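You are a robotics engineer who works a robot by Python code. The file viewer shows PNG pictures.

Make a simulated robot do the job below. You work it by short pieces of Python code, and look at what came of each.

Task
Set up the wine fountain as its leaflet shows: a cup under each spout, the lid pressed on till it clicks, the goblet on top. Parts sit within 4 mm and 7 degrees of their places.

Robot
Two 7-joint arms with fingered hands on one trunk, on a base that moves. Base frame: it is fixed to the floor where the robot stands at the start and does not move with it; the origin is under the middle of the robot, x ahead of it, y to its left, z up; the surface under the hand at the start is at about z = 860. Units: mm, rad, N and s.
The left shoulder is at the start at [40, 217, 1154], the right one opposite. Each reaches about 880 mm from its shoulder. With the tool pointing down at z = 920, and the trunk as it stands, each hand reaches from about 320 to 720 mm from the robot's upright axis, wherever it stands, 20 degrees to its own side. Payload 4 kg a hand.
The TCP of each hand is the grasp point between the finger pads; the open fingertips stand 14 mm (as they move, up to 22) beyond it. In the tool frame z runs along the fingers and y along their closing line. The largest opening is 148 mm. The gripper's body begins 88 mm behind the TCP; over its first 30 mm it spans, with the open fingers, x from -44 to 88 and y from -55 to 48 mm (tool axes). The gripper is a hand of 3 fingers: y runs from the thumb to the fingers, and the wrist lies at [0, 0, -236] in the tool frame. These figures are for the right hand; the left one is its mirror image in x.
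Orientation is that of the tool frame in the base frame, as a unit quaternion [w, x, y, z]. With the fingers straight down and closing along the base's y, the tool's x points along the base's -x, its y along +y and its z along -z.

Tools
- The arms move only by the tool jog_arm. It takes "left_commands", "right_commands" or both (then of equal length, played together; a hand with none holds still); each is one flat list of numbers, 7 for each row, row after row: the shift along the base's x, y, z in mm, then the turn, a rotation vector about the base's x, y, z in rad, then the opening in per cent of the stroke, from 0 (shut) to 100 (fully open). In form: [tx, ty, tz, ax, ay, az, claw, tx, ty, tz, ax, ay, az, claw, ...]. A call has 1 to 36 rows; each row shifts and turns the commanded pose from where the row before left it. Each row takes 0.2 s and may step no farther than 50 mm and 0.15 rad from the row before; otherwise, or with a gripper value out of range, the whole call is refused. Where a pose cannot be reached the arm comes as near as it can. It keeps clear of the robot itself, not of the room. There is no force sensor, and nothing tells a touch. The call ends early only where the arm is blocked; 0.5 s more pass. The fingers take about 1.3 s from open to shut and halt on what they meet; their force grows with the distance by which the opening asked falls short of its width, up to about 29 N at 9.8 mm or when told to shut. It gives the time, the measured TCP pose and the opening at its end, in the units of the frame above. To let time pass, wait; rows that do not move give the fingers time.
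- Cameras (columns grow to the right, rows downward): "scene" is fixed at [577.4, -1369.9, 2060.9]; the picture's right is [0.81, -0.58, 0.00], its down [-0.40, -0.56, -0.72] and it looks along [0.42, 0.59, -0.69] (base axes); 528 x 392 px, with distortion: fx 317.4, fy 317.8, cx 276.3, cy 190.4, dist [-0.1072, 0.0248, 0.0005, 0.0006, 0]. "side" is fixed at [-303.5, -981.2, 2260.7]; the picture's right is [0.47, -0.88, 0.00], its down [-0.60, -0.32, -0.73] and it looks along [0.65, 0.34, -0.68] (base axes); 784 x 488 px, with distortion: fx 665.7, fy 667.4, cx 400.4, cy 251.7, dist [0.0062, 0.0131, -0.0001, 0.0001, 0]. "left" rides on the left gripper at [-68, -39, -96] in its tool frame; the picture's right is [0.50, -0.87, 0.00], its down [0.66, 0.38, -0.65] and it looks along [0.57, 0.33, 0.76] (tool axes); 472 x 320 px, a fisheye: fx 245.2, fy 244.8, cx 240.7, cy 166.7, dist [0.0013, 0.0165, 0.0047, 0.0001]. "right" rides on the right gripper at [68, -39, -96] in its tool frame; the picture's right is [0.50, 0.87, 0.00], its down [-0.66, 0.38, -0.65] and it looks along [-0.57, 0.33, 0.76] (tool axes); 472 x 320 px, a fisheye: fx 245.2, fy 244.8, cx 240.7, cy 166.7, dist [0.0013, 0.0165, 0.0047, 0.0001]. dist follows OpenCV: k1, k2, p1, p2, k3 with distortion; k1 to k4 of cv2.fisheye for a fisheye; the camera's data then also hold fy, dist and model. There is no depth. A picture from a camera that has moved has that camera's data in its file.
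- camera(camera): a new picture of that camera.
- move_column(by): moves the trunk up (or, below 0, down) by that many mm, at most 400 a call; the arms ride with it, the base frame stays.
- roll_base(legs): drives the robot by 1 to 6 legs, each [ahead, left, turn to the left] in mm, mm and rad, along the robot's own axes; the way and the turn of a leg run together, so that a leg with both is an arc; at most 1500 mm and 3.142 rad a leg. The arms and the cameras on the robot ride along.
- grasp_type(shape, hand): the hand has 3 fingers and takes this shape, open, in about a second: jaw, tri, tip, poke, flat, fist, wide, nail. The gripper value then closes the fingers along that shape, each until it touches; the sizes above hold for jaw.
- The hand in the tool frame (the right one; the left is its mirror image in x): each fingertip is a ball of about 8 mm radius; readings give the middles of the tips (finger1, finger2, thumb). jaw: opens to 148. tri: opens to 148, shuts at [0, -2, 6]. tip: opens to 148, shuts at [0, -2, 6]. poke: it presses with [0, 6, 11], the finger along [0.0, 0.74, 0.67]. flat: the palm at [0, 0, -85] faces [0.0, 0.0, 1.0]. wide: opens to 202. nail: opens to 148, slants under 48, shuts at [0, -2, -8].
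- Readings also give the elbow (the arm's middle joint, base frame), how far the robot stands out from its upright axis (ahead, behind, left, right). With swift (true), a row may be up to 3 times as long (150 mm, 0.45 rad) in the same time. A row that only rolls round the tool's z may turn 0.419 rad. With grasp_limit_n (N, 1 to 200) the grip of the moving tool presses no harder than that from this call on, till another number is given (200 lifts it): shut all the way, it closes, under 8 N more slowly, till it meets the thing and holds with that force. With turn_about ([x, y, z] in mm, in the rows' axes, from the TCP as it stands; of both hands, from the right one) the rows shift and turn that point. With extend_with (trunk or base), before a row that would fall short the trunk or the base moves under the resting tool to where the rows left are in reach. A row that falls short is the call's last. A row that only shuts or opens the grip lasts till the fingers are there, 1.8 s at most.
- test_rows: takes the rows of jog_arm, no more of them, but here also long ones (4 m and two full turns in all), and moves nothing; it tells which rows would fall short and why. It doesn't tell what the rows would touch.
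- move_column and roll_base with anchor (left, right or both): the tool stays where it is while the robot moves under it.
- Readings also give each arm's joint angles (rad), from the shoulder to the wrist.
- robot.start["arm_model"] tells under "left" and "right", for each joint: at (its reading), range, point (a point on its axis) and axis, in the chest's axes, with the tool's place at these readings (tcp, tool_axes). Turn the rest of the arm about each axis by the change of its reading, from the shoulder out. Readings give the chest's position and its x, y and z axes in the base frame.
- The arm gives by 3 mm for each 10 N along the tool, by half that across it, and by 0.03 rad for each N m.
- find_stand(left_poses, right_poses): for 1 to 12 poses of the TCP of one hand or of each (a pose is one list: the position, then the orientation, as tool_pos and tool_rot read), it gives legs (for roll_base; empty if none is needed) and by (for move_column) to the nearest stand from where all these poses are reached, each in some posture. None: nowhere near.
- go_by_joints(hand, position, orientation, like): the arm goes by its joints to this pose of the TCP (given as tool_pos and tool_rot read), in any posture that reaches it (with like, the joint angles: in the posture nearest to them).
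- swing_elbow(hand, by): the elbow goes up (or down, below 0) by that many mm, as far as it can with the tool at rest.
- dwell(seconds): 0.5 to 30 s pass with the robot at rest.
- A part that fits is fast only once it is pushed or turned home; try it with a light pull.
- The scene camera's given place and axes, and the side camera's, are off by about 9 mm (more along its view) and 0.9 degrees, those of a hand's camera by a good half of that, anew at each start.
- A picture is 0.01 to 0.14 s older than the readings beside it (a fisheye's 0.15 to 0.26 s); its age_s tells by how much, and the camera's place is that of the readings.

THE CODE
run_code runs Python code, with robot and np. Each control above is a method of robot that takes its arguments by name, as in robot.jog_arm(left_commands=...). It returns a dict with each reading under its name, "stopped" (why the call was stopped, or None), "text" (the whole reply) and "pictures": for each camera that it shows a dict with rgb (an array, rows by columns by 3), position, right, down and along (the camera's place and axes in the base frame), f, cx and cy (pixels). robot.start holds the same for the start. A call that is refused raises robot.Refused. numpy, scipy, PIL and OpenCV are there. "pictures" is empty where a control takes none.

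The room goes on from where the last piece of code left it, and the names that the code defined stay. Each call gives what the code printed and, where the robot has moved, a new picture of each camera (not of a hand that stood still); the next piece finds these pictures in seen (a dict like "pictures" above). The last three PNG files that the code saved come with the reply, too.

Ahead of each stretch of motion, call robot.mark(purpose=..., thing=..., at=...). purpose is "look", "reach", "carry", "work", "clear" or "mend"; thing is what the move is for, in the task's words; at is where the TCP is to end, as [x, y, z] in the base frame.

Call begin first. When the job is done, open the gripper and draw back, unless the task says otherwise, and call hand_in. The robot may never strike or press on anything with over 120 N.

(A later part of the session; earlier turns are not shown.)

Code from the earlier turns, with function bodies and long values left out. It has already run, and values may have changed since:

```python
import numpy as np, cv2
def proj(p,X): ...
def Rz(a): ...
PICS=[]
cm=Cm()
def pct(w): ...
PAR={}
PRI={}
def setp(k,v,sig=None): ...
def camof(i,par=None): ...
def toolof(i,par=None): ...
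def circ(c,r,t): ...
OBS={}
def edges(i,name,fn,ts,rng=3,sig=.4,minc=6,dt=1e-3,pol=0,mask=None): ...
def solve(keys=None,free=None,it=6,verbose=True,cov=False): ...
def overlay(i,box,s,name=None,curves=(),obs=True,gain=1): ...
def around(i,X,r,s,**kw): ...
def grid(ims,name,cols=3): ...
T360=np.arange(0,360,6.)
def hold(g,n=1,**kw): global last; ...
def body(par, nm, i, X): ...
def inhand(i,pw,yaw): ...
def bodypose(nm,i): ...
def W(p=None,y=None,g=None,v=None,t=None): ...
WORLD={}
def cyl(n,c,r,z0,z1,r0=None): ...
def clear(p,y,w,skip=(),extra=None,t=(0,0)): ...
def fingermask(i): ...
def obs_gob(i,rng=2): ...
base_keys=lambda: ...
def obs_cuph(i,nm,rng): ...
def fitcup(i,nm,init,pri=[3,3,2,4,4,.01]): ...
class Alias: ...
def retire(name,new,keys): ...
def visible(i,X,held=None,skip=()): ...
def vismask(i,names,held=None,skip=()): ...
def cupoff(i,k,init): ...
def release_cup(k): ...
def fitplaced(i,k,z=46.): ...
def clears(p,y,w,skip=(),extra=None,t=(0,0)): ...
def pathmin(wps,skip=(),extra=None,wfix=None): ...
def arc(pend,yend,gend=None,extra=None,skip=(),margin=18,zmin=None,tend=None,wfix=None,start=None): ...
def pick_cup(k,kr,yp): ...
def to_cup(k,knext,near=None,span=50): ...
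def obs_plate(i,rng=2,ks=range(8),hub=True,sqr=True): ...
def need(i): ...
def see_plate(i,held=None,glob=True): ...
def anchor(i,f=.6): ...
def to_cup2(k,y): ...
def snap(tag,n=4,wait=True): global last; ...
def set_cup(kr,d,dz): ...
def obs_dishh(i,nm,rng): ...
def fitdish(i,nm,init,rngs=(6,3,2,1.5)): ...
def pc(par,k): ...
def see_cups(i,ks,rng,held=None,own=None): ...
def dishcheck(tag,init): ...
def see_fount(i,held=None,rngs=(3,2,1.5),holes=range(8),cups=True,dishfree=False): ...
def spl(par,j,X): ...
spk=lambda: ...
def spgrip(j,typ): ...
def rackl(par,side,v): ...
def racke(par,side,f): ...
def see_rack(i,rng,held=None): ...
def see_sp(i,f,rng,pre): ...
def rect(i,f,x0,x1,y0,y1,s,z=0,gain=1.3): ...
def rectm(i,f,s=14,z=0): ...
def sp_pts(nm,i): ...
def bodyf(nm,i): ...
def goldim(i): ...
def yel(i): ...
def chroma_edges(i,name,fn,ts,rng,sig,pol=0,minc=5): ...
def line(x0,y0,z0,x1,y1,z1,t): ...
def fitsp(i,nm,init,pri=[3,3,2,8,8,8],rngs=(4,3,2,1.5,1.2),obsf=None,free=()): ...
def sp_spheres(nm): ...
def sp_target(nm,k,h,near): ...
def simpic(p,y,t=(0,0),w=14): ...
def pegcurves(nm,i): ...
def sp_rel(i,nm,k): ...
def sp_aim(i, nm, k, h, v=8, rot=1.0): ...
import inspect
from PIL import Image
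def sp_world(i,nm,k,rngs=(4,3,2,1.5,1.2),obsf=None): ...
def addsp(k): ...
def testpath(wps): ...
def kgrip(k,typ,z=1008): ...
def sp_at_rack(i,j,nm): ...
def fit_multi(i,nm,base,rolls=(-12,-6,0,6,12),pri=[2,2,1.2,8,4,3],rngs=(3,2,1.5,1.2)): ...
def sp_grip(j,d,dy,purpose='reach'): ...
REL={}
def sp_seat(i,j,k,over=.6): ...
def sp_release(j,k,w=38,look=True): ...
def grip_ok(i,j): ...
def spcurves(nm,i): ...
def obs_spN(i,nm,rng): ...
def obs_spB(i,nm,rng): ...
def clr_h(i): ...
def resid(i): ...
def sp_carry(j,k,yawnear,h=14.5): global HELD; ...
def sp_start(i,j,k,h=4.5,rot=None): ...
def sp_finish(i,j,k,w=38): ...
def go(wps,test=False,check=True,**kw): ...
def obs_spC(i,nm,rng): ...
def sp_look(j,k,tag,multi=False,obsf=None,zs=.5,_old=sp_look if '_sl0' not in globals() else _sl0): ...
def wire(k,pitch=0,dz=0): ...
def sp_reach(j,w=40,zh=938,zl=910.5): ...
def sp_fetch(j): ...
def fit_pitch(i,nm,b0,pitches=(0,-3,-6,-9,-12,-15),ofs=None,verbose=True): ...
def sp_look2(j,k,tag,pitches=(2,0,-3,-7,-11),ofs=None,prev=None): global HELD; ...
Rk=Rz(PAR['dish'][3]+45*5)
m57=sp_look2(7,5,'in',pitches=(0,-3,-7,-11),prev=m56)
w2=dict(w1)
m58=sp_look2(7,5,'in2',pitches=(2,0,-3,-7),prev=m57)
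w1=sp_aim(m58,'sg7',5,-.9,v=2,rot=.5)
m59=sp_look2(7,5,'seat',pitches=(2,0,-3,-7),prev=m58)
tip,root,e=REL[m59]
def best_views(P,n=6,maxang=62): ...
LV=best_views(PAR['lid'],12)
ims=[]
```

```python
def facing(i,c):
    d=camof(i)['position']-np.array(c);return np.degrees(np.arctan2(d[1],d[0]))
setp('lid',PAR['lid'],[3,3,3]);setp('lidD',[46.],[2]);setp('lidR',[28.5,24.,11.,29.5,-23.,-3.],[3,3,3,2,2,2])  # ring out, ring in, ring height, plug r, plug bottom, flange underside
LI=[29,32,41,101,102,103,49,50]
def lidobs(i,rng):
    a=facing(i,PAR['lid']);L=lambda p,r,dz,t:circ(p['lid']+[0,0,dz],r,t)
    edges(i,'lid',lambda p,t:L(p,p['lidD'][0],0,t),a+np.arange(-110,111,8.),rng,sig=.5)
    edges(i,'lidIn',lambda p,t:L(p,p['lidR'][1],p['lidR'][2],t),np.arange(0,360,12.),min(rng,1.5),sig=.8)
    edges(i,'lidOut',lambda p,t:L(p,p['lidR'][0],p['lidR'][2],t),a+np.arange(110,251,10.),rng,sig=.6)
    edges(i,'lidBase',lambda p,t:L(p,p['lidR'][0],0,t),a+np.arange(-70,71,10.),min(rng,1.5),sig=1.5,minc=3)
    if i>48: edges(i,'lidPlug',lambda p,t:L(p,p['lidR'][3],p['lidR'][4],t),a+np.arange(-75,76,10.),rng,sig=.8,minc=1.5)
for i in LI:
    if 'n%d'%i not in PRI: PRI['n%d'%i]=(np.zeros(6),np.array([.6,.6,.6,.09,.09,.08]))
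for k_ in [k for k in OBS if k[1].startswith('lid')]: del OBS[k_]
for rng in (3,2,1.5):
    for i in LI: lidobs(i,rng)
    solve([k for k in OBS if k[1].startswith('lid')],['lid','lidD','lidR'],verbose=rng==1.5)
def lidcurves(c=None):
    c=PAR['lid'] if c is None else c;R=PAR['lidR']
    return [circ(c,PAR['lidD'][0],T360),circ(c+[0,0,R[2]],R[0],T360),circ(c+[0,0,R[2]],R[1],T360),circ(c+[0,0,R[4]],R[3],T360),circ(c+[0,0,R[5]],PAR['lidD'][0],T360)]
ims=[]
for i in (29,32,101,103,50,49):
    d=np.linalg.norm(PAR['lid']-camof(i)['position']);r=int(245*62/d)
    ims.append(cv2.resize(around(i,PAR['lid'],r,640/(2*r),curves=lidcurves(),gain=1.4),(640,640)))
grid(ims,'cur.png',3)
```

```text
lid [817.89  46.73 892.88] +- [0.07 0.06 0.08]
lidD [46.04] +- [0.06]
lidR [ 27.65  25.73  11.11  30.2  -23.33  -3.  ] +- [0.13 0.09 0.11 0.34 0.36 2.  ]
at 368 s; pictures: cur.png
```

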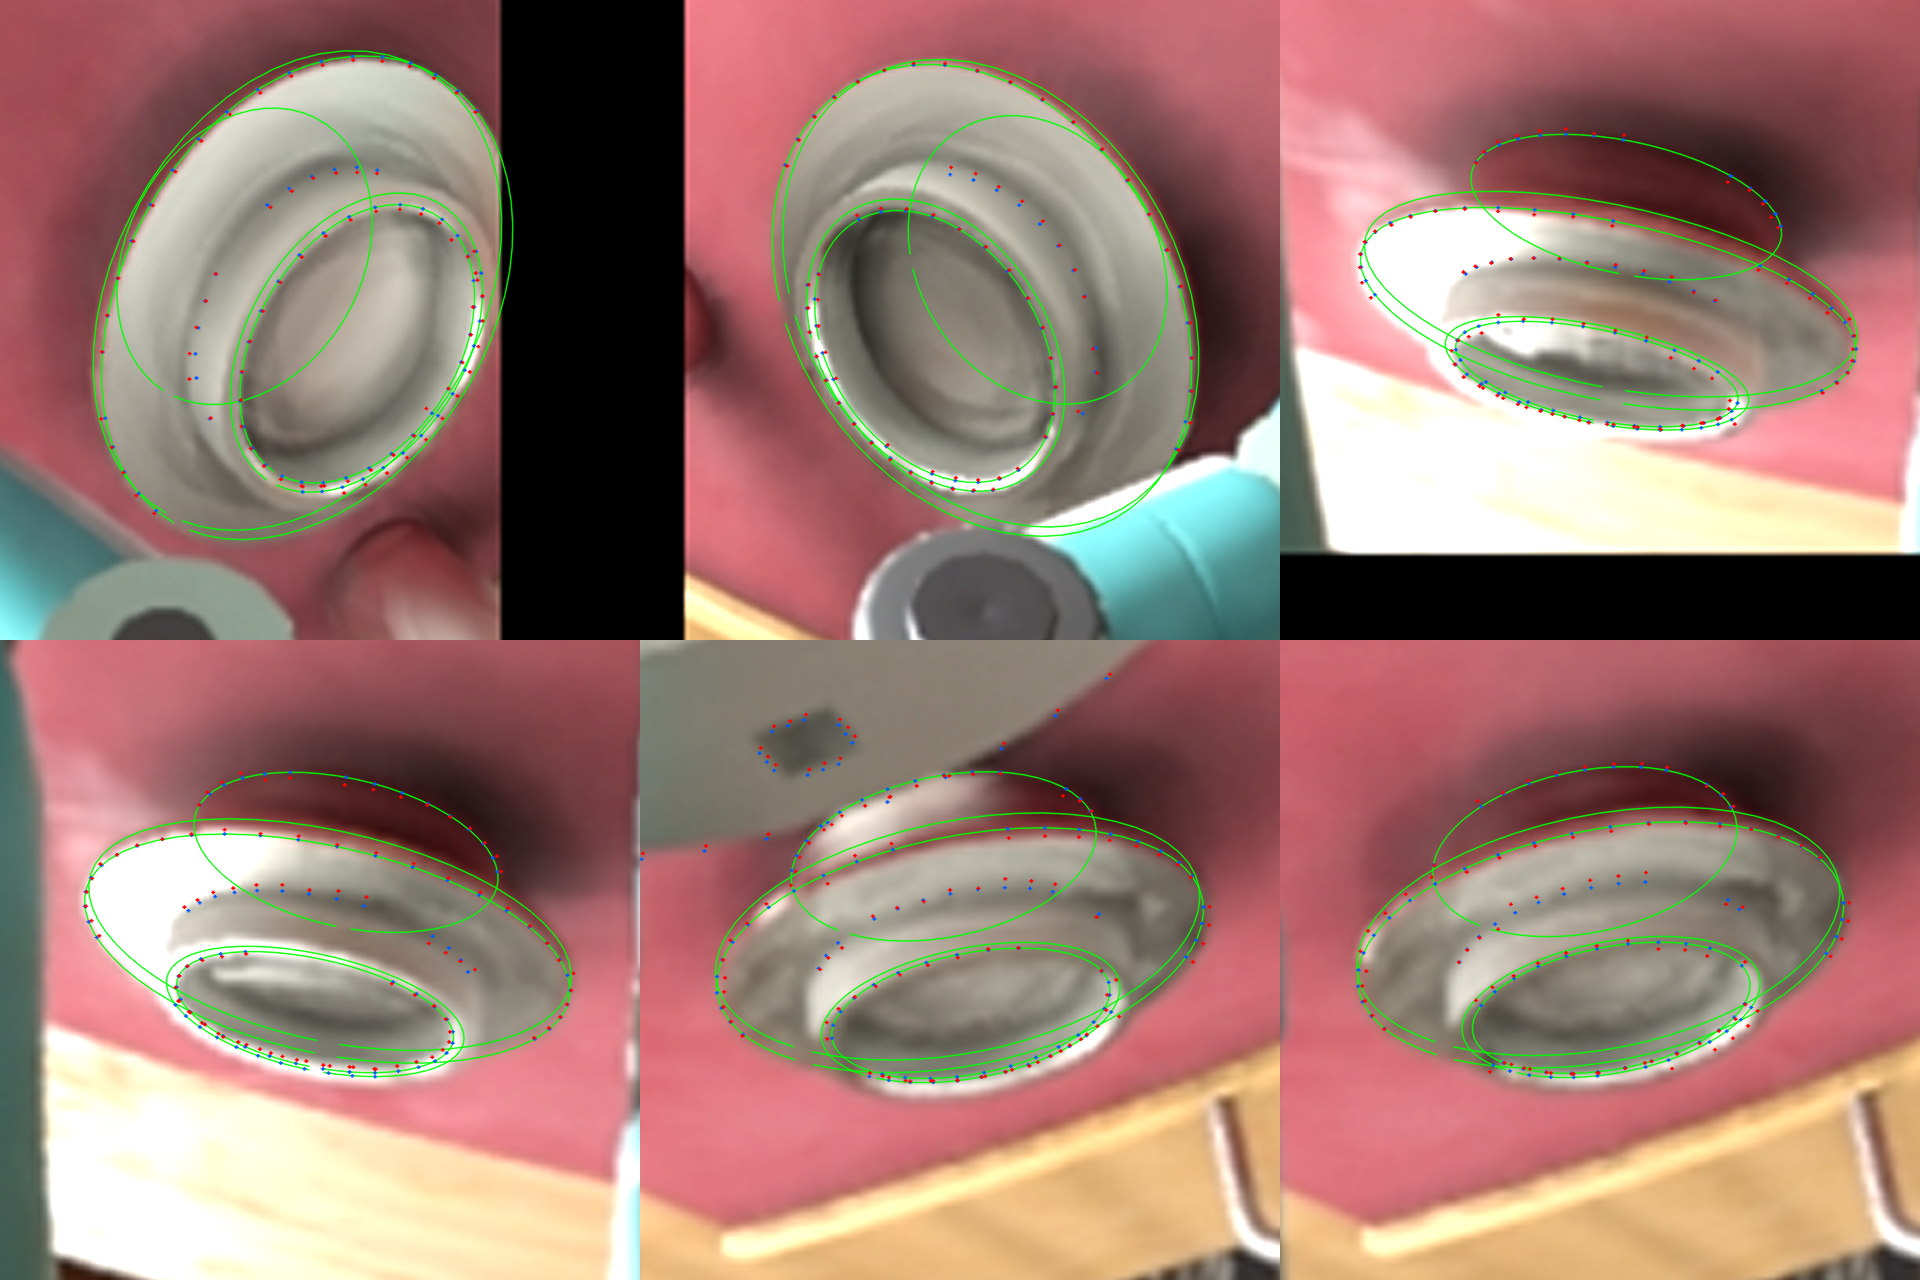

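```python
setp('lidR',[30,25.7,12.,30,-23.,-3.],[1,1,1,2,2,2])
def lidobs(i,rng):
    a=facing(i,PAR['lid']);L=lambda p,r,dz,t:circ(p['lid']+[0,0,dz],r,t)
    edges(i,'lid',lambda p,t:L(p,p['lidD'][0],0,t),a+np.arange(-110,111,8.),rng,sig=.5)
    edges(i,'lidIn',lambda p,t:L(p,p['lidR'][1],p['lidR'][2],t),a+np.arange(-80,81,10.),1,sig=.8)
    if i>48: 
        edges(i,'lidOut',lambda p,t:L(p,p['lidR'][0],p['lidR'][2],t),a+np.arange(110,251,10.),1,sig=.6)
        edges(i,'lidPlug',lambda p,t:L(p,p['lidR'][3],p['lidR'][4],t),a+np.arange(-75,76,10.),rng,sig=.8,minc=1.5)
for k_ in [k for k in OBS if k[1].startswith('lid')]: del OBS[k_]
for rng in (1.5,1.2):
    for i in LI: lidobs(i,rng)
    solve([k for k in OBS if k[1].startswith('lid')],['lid','lidD','lidR'],verbose=rng==1.2)
G=PAR['gob'][:3]-[0,0,52]
GV=best_views(G,14);print(*GV,sep='\n')
ims=[]
for _,i,*r_ in GV[:9]:
    d=np.linalg.norm(G-camof(i)['position']);r=int(245*75/d)
    ims.append(cv2.resize(around(i,G,r,600/(2*r),obs=False,gain=1.3),(600,600)))
grid(ims,'cur.png',3)
```

```text
lid [817.95  46.7  892.93] +- [0.08 0.06 0.09]
lidD [46.08] +- [0.06]
lidR [ 29.9   26.11  11.9   30.42 -22.99  -3.  ] +- [0.36 0.16 0.19 0.34 0.36 2.  ]
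(np.float64(255.6271900453349), 5, 'colhover', 244, 0.02, 44)
(np.float64(303.1495506842711), 8, 'colpre', 208, 0.18, 32)
(np.float64(329.78671967574303), 36, 'over7', 330, 0.0, 19)
(np.float64(334.4715420814031), 63, 's0pre2', 334, 0.0, 12)
(np.float64(335.4778401384193), 64, 's0grip2', 335, 0.0, 12)
(np.float64(335.4858931181641), 65, 's0level', 335, 0.0, 12)
(np.float64(335.6426473623154), 66, 's0pre3', 336, 0.0, 12)
(np.float64(336.790626075735), 67, 's0grip3', 337, 0.0, 12)
(np.float64(343.45047100324194), 68, 's0lift', 343, 0.0, 17)
(np.float64(345.12202887920415), 62, 's0grip', 334, 0.01, 12)
(np.float64(354.24734479747406), 78, 's1lift', 354, 0.0, 17)
(np.float64(355.64093536853215), 61, 's0pre', 334, 0.03, 12)
(np.float64(367.16524609747546), 9, 'colgrip', 208, 0.31, 32)
(np.float64(368.4575162477543), 69, 's0up', 361, 0.01, 25)
at 368 s; pictures: cur.png
```

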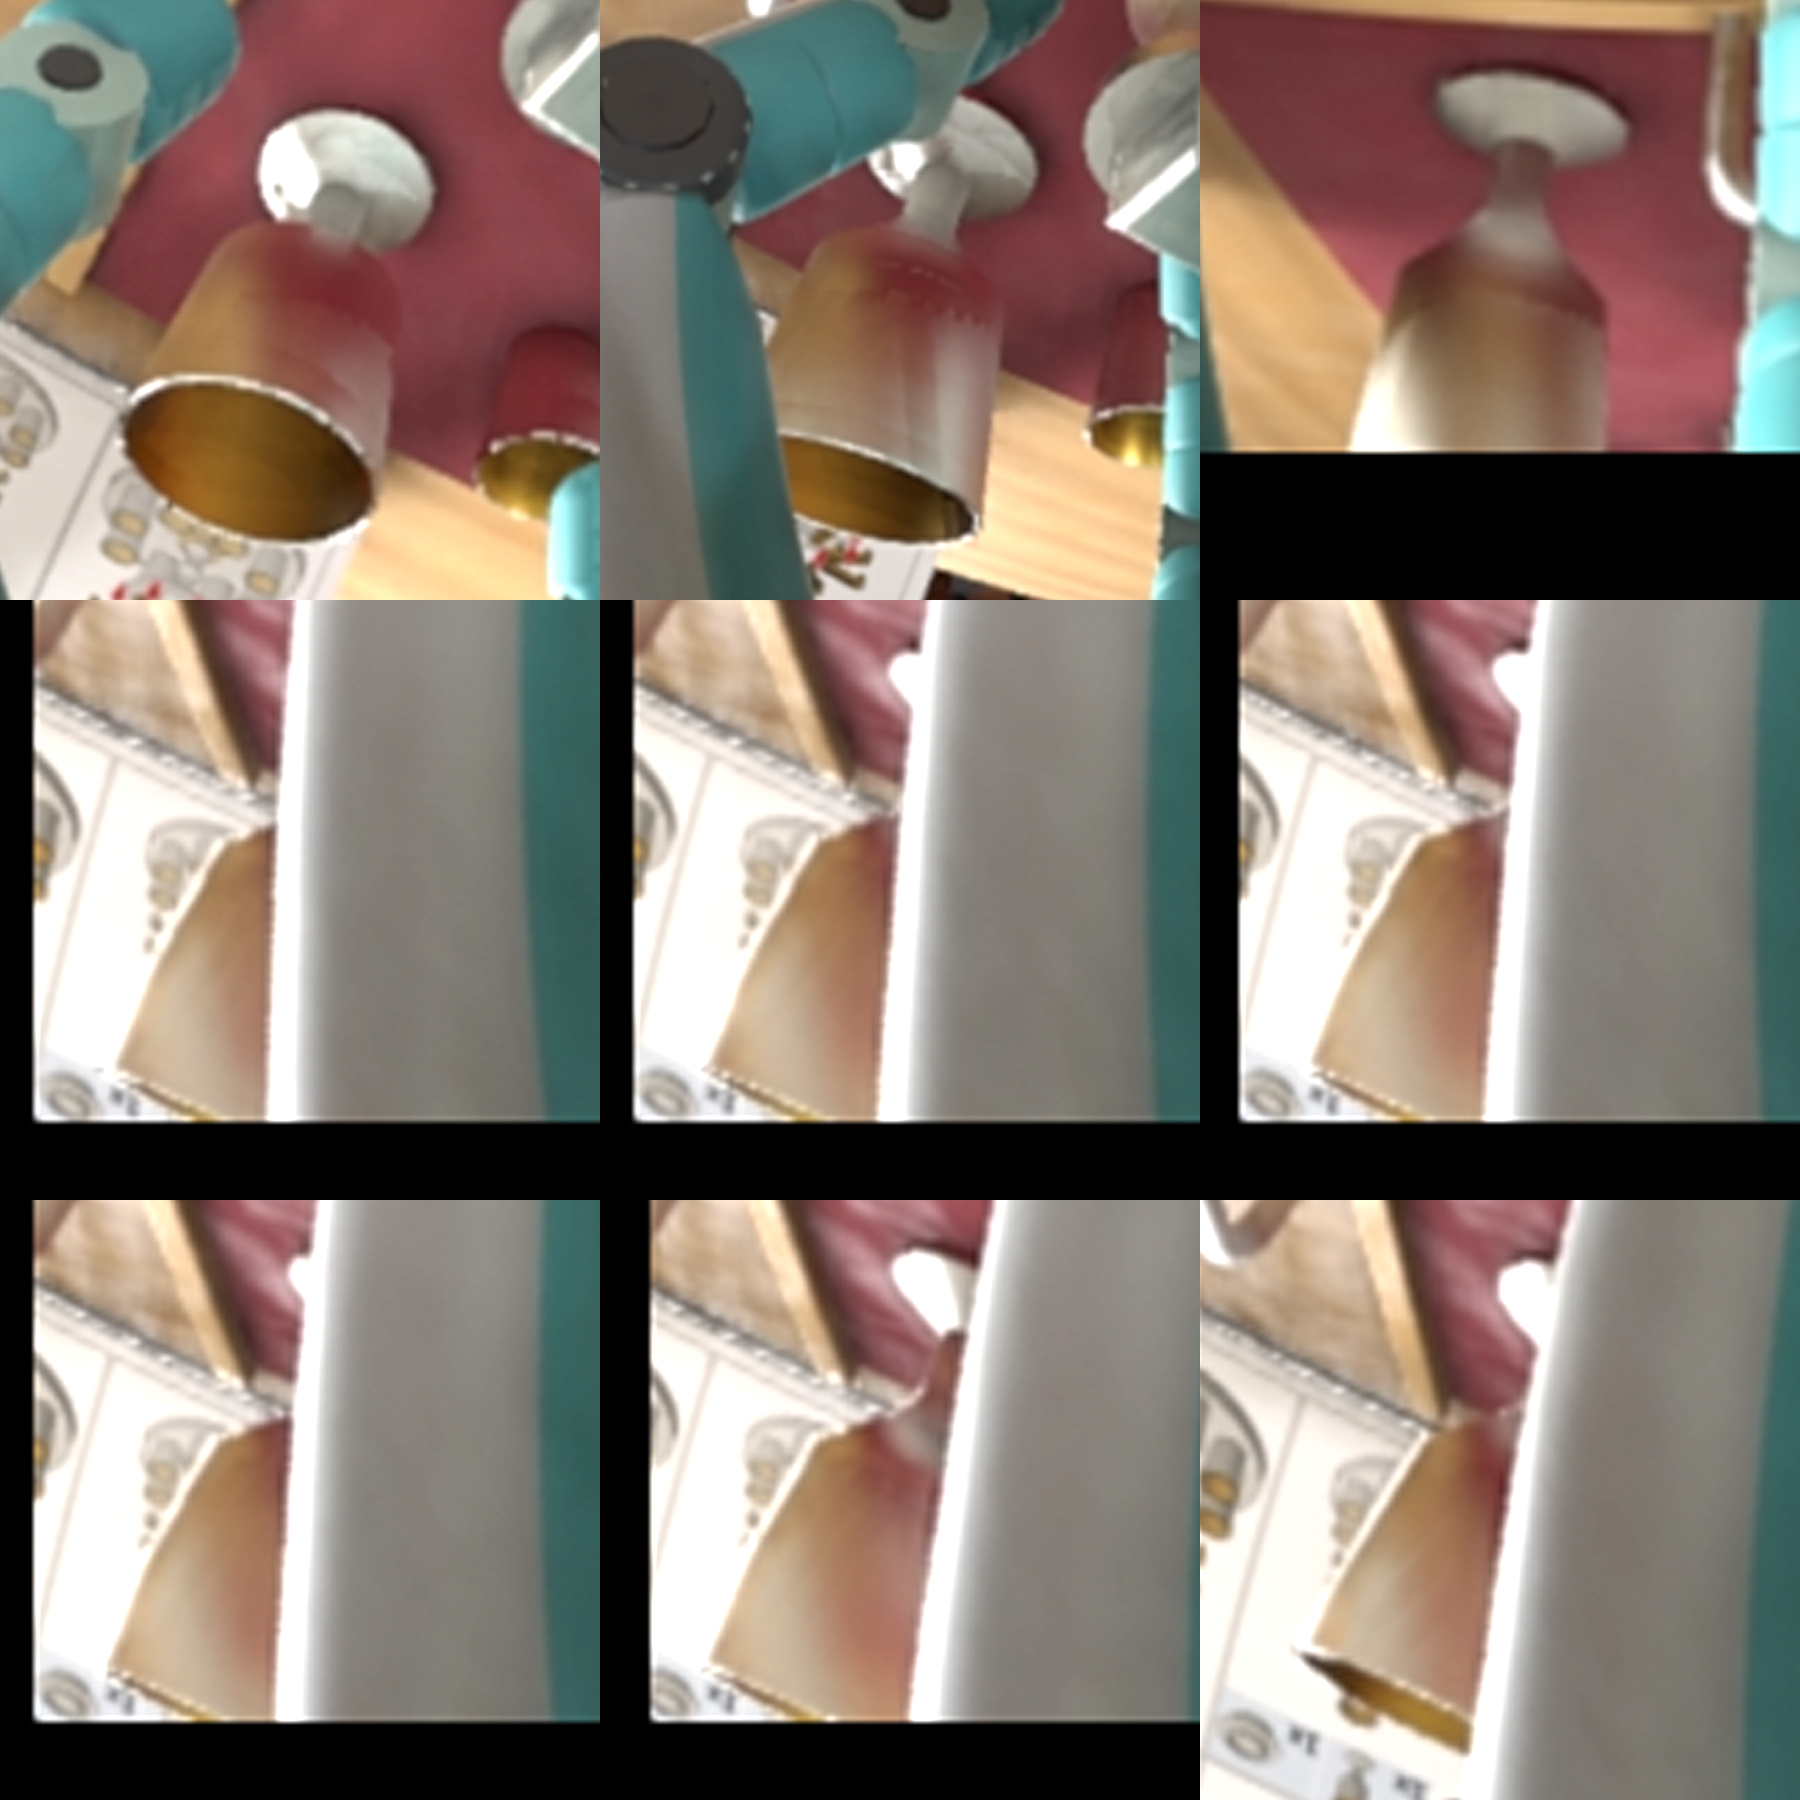

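```python
tags={p['tag']:i for i,p in enumerate(PICS)}
RI=[tags[t] for t in ('s0rel','s1rel','s2rel','s3rel','s4rel','s5rel','s6rel','s7rel')]
setp('rec',[PAR['dish'][0],PAR['dish'][1],31.,-10.],[1,1,1.5,3])
for rng in (2.5,1.5):
    for i in RI:
        a=facing(i,PAR['dish'])
        edges(i,'recTop',lambda p,t:circ([p['rec'][0],p['rec'][1],p['dish'][2]],p['rec'][2],t),a+np.arange(20,270,8.),rng,sig=.7,minc=3)
        edges(i,'recBot',lambda p,t:circ([p['rec'][0],p['rec'][1],p['dish'][2]+p['rec'][3]],p['rec'][2],t),a+np.arange(135,226,8.),rng,sig=1.2,minc=2)
        vismask(i,['rec'],None,['dish','dishboss','col','colpeg'])
    solve([k for k in OBS if k[1].startswith('rec')],['rec'],verbose=rng==1.5)
ims=[around(i,PAR['dish'][:3],55,5,curves=[circ([*PAR['rec'][:2],PAR['dish'][2]],PAR['rec'][2],T360)]) for i in RI[::2]+[RI[-1]]]
setp('gobF',[24.5,873.],[2,2]);setp('gob',PAR['gob'],[2,2,2,1])
for k_ in [k for k in OBS if k[1].startswith('gob')]: del OBS[k_]
for rng in (2.5,1.5):
    for i in (5,8,36,tags['s0near'],tags['s0rel'],tags['s7over']):
        a=facing(i,PAR['gob'])
        edges(i,'gobF',lambda p,t:circ([p['gob'][0],p['gob'][1],p['gobF'][1]],p['gobF'][0],t),a+np.arange(-130,131,10.),rng,sig=.7)
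        if i in (5,8): obs_gob(i,rng)
        vismask(i,['gob'],None,['gob'])
    solve([k for k in OBS if k[1].startswith('gob')],['gob','gobF'],verbose=rng==1.5)
ims.append(cv2.resize(around(5,G,75,4,gain=1.2,curves=[circ([*PAR['gob'][:2],PAR['gobF'][1]],PAR['gobF'][0],T360)]),(550,550)))
grid(ims,'cur.png',3)
Image.fromarray(seen['side']['rgb'][170:350,365:525]).resize((160*6,180*6),Image.BICUBIC).save('leaf.png')
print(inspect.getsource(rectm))
```

```text
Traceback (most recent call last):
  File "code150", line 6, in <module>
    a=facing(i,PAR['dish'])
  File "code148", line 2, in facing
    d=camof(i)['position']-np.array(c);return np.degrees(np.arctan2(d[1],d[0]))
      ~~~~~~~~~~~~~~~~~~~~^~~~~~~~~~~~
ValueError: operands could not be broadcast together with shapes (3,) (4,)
at 368 s; pictures: none, as the robot has not moved
```

```python
def facing(i,c):
    d=camof(i)['position'][:2]-np.array(c)[:2];return np.degrees(np.arctan2(d[1],d[0]))
for rng in (2.5,1.5):
    for i in RI:
        a=facing(i,PAR['dish'])
        edges(i,'recTop',lambda p,t:circ([p['rec'][0],p['rec'][1],p['dish'][2]],p['rec'][2],t),a+np.arange(20,270,8.),rng,sig=.7,minc=3)
        edges(i,'recBot',lambda p,t:circ([p['rec'][0],p['rec'][1],p['dish'][2]+p['rec'][3]],p['rec'][2],t),a+np.arange(135,226,8.),rng,sig=1.2,minc=2)
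        vismask(i,['rec'],None,['dish','dishboss','col','colpeg'])
    solve([k for k in OBS if k[1].startswith('rec')],['rec'],verbose=rng==1.5)
ims=[around(i,PAR['dish'][:3],55,5,curves=[circ([*PAR['rec'][:2],PAR['dish'][2]],PAR['rec'][2],T360)]) for i in RI[::2]+[RI[-1]]]
setp('gobF',[24.5,873.],[2,2]);setp('gob',PAR['gob'],[2,2,2,1])
for k_ in [k for k in OBS if k[1].startswith('gob')]: del OBS[k_]
for rng in (2.5,1.5):
    for i in (5,8,36,tags['s0near'],tags['s0rel'],tags['s7over']):
        a=facing(i,PAR['gob'])
        edges(i,'gobF',lambda p,t:circ([p['gob'][0],p['gob'][1],p['gobF'][1]],p['gobF'][0],t),a+np.arange(-130,131,10.),rng,sig=.7)
        if i in (5,8): obs_gob(i,rng)
        vismask(i,['gob'],None,['gob'])
    solve([k for k in OBS if k[1].startswith('gob')],['gob','gobF'],verbose=rng==1.5)
ims.append(cv2.resize(around(5,G,75,4,gain=1.2,curves=[circ([*PAR['gob'][:2],PAR['gobF'][1]],PAR['gobF'][0],T360)]),(550,550)))
grid(ims,'cur.png',3)
Image.fromarray(seen['side']['rgb'][170:350,365:525]).resize((160*6,180*6),Image.BICUBIC).save('leaf.png')
overlay(tags['s3over'],(380,170,472,300),8,name='leaf2.png',obs=False);
```

```text
rec [ 518.22 -419.75   30.35   -8.85] +- [0.1  0.11 0.08 0.18]
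gob [ 761.16 -262.81  973.2    28.41] +- [0.25 0.11 0.16 0.13]
gobF [ 24.84 872.23] +- [0.15 0.24]
at 368 s; pictures: cur.png, leaf.png, leaf2.png
```

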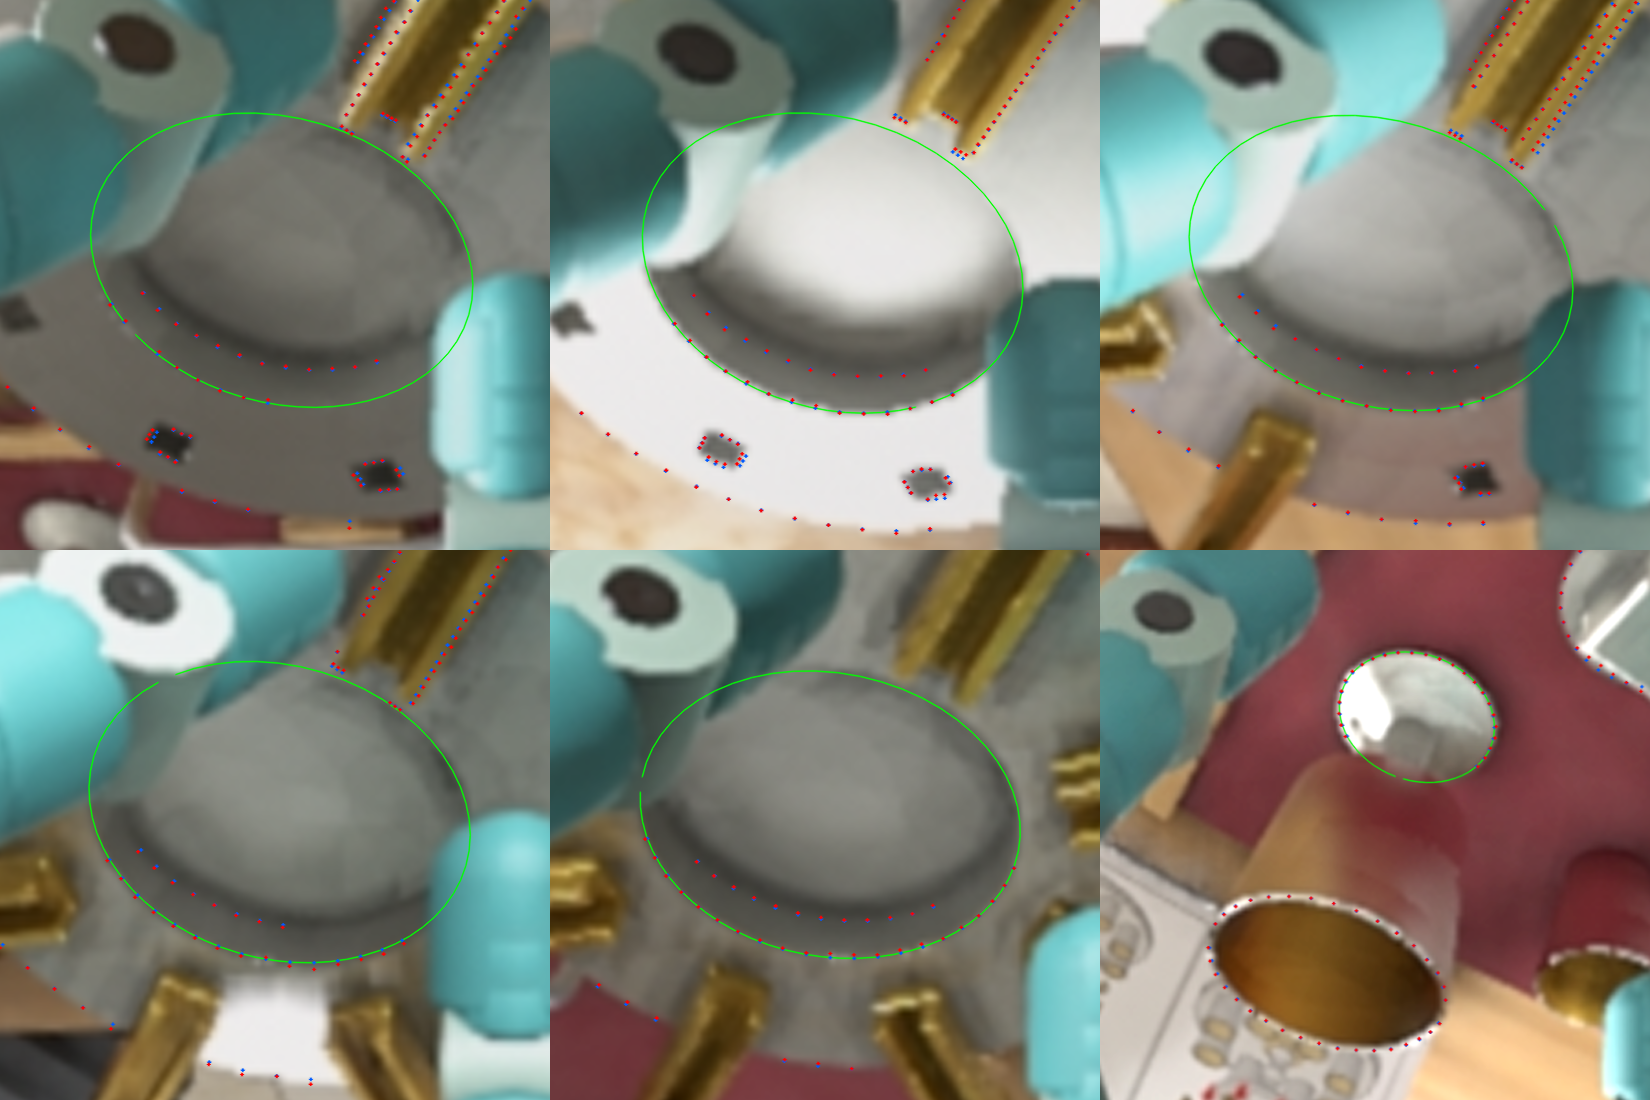

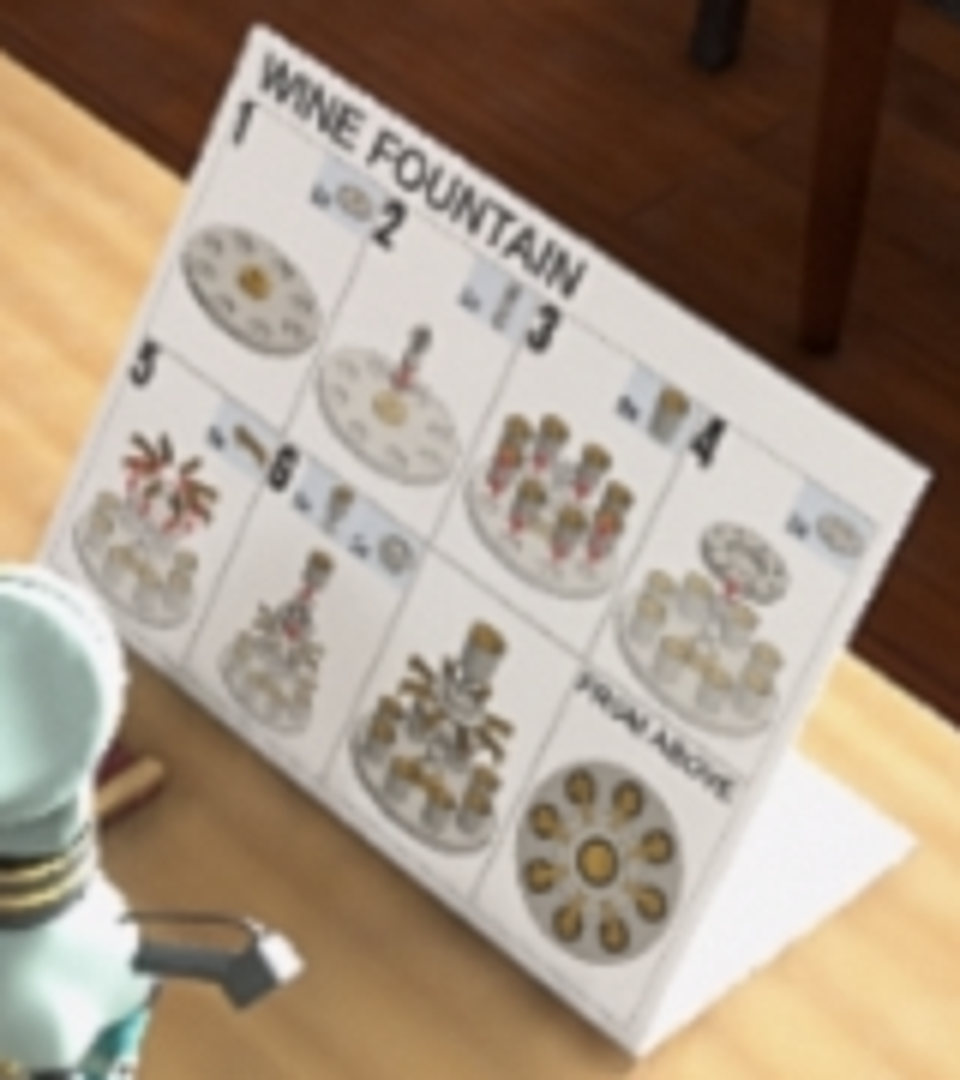

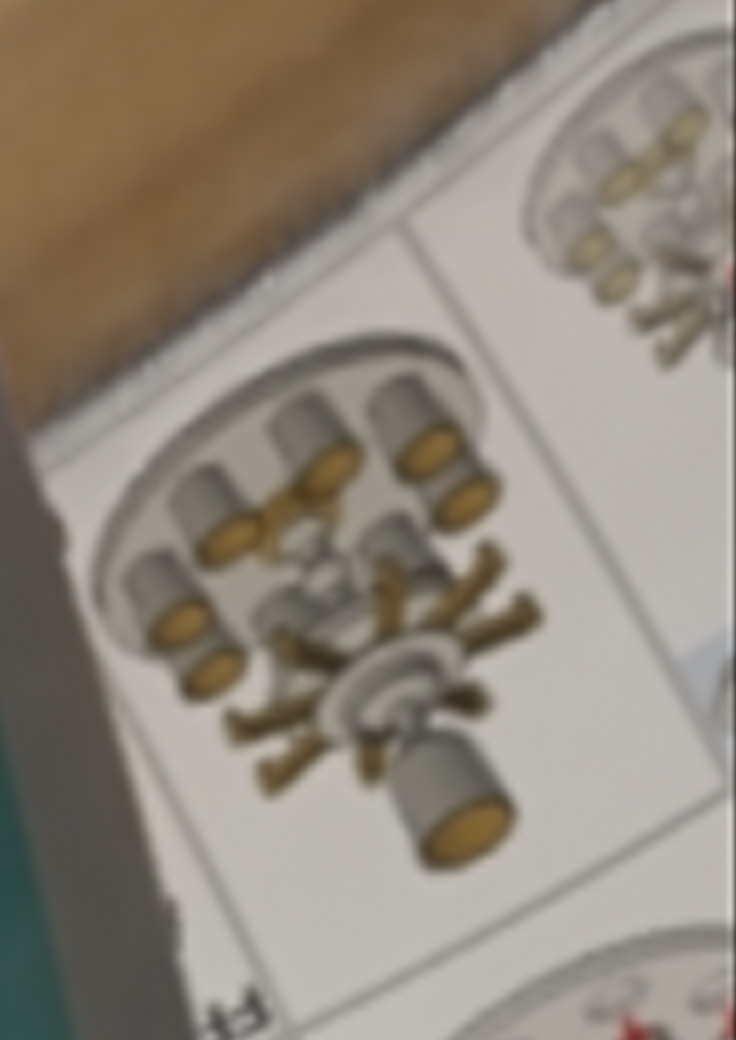

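```python
print(WORLD['lid'],WORLD['lid2'],WORLD['gob'])
L0=PAR['lid'].copy();cyl('lid',L0,46,870,893);cyl('lid2',L0,30,893,905)
yl=72.
tgt=np.r_[L0[:2]-(Rz(yl)@[-.5,-1,0])[:2],917.]+[1.5,-1.5,0]
wp,cl=arc(tgt+[0,0,25],yl,pct(80),tend=(0,0),margin=22);print(cl,[np.round(x['p']) for x in wp],clear(tgt-[0,0,5],yl,80))
robot.mark(purpose='reach',thing='lid',at=[float(L0[0]),float(L0[1]),908.5])
go(wp+[W(tgt,v=11)])
m61=snap('lidpre')
def obs_lidH(i,nm,rng):
    f=lambda p,X:body(p,nm,i,X);O,R_=bodypose(nm,i);c=R_.T@(camof(i)['position']-O);a=np.degrees(np.arctan2(c[1],c[0]))
    edges(i,'h_fl',lambda p,t:f(p,circ([0,0,0],p['lidD'][0],t)),a+np.arange(-180,180,4.),rng,sig=.5)
    edges(i,'h_in',lambda p,t:f(p,circ([0,0,p['lidR'][2]],p['lidR'][1],t)),a+np.arange(-180,180,6.),min(rng,1.5),sig=.9,minc=4)
    edges(i,'h_out',lambda p,t:f(p,circ([0,0,p['lidR'][2]],p['lidR'][0],t)),a+np.arange(-180,180,6.),min(rng,1.5),sig=.9,minc=4)
    vismask(i,['h_'],None,list(WORLD))
def lidcurvesH(nm,i):
    f=bodyf(nm,i);R=PAR['lidR']
    return [f(circ([0,0,0],PAR['lidD'][0],T360)),f(circ([0,0,R[2]],R[0],T360)),f(circ([0,0,R[2]],R[1],T360))]
b=inhand(m61,L0,cm.yaw);print(b)
clr_h(m61);fitsp(m61,'L0',b,pri=[2,2,1,.3,.3,.01],rngs=(4,2.5,1.5),obsf=obs_lidH);resid(m61);print('tcp-cmd',toolof(m61)[0]-cm.p)
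around(m61,bodyf('L0',m61)([0,0,0]),125,5,name='cur.png');
```

```text
('cyl', array([816.94,  44.29]), 46, 46, 866, 895) ('cyl', array([816.94,  44.29]), 29, 29, 866, 908) ('cyl', array([ 759.93, -265.11]), 29.5, 29.5, 866, 975)
(np.float64(25.9), 'lid2') [array([ 736.,  -90., 1048.]), array([819.,  46., 942.])] (3.551385653053943, 'lid')
t 372.6 pos [816.9, 47.5, 912.3] yaw 72.0 w 79.2 err [-1.75  1.52 -4.7 ] [ 0.09  0.07 -0.23] q [ 1.07  0.94 -1.02  1.57 -2.57  2.09  0.45] chest 1224.8
[  0.76  -1.03 -19.72  -0.07   0.07   0.26]
   L0 [ -0.1   -0.95 -19.17  -0.11   0.37   0.26] +- [0.08 0.06 0.13 0.13 0.14 0.01]
   h_fl 61 -0.04 0.30;   h_in 47 0.07 0.82;   h_out 59 0.21 0.26;
tcp-cmd [-1.91  0.29 -4.35]
at 373 s; pictures: scene, right, side, cur.png
```

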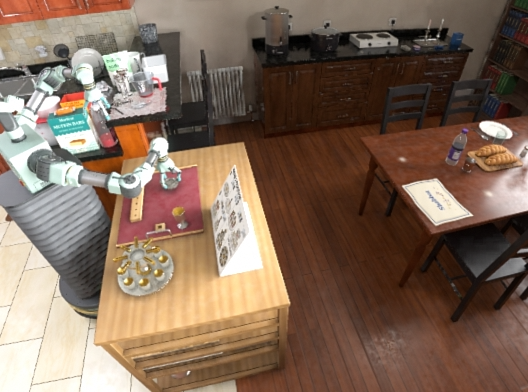

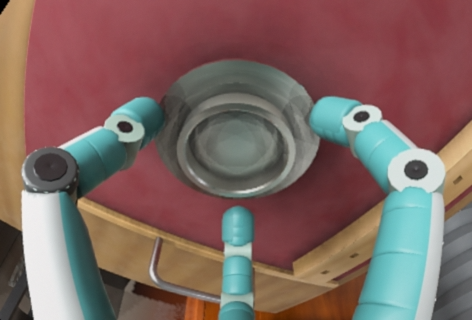

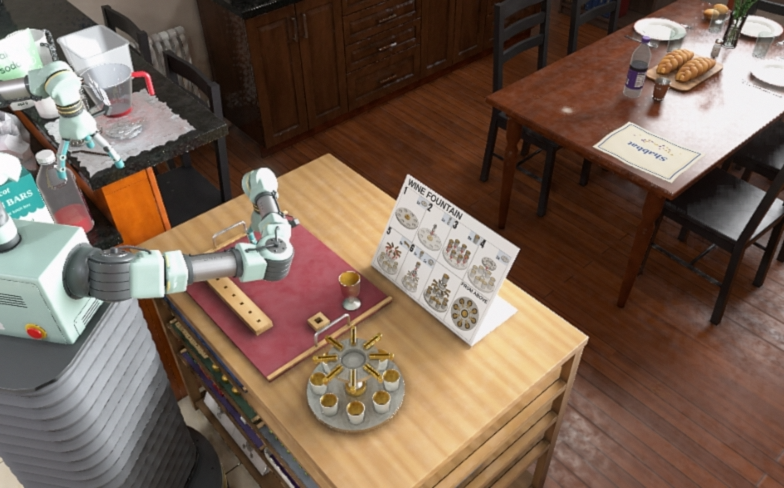

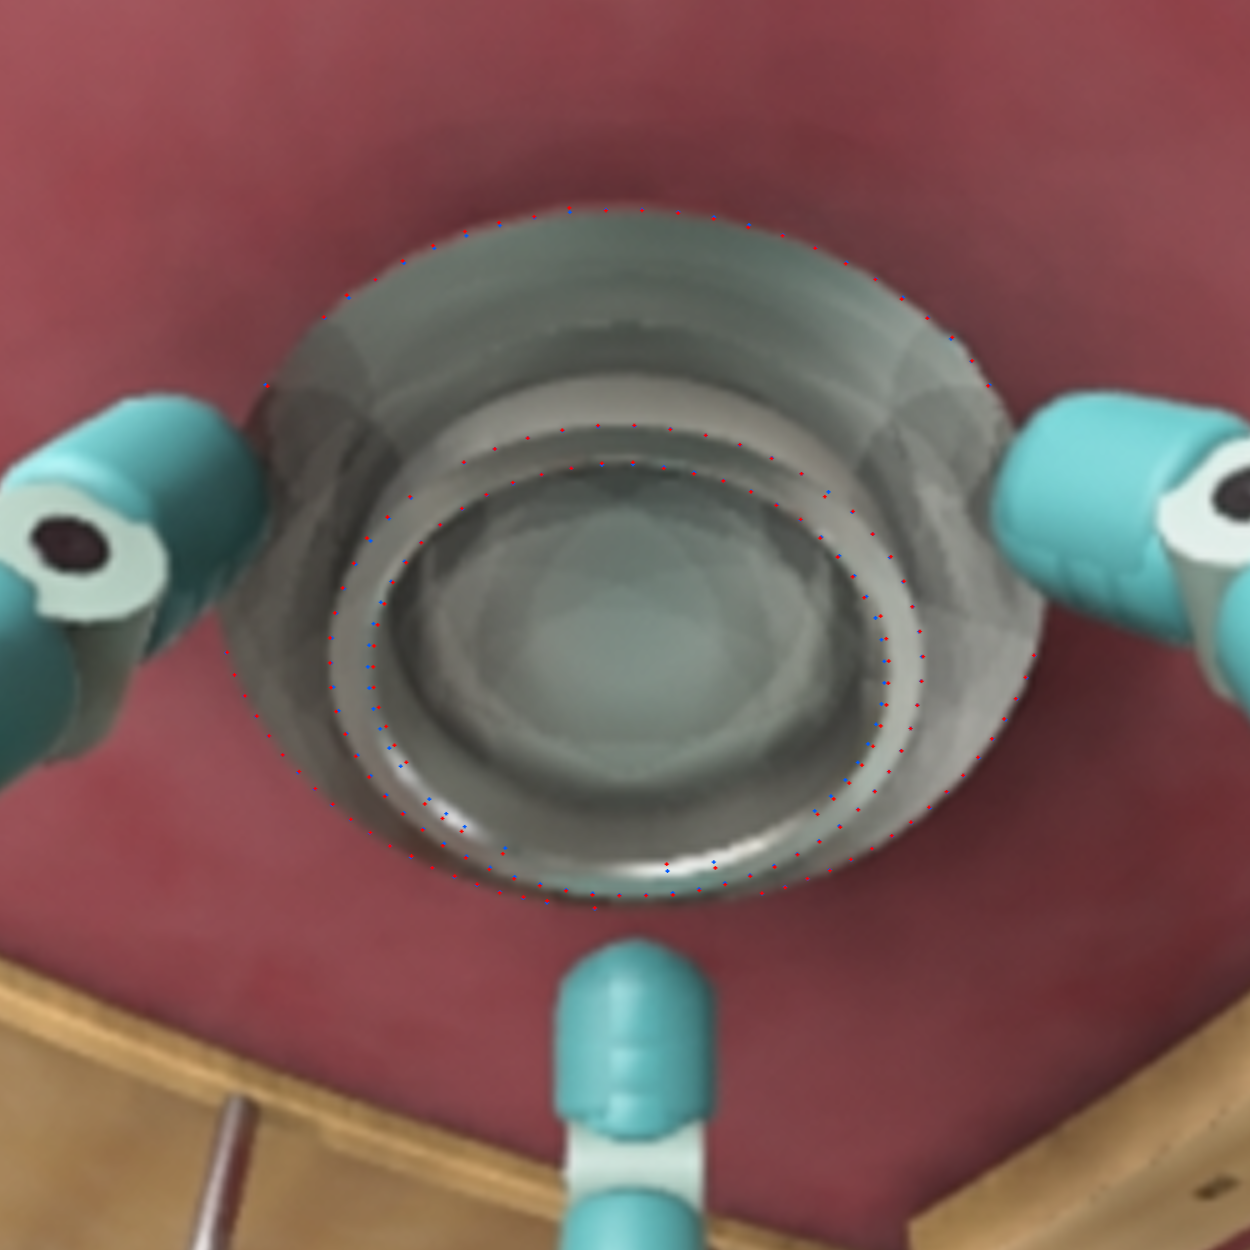

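```python
p=cm.p+Rz(cm.yaw)@[.3,0,-4.5]
robot.mark(purpose='reach',thing='lid',at=[float(x) for x in p])
go([W(p,v=2.3)],ease=False)
hold(0,n=2,grasp_limit_n=14)
m62=snap('lidgrip');print(PICS[m62]['w'],PICS[m62]['tips'].tolist())
clr_h(m62);fitsp(m62,'L1',[-.4,-1,-15.3,0,0,0],pri=[2,2,2,2,2,.01],rngs=(3,2,1.5),obsf=obs_lidH);resid(m62);print('tcp-cmd',toolof(m62)[0]-cm.p)
around(m62,bodyf('L1',m62)([0,0,0]),125,4,name='cur.png');
```

```text
t 373.8 pos [816.7, 47.6, 910.1] yaw 72.0 w 79.2 err [-2.05  1.33 -2.4 ] [ 0.09  0.07 -0.23] q [ 1.06  0.93 -1.02  1.57 -2.58  2.08  0.45] chest 1224.8
t 375.2 stop None pos [816.8, 47.5, 910.1] yaw,ty,tx [71.77  0.07  0.09] w 57.3 q [1.061, 0.934, -1.021, 1.569, -2.576, 2.082, 0.447] chest [221.1, 258.1, 1224.8]
   tips [[30.5, 17.1, 4.5], [-30.4, 18.2, 5.5], [0.4, -34.8, 5.3]] (array([-0.26,  0.26]), np.float64(35.06982565035601), np.float64(5.1000000000000005))
57.1 [[30.5, 17.1, 4.5], [-30.8, 19.4, 4.9], [0.4, -34.8, 5.3]]
   L1 [  1.14   0.   -15.62  -0.25   0.2    0.  ] +- [0.09 0.07 0.15 0.16 0.17 0.01]
   h_fl 55 0.06 0.36;   h_in 51 -0.58 0.93;   h_out 37 0.31 0.29;
tcp-cmd [-1.9   0.49 -3.05]
at 376 s; pictures: scene, right, side, cur.png
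```

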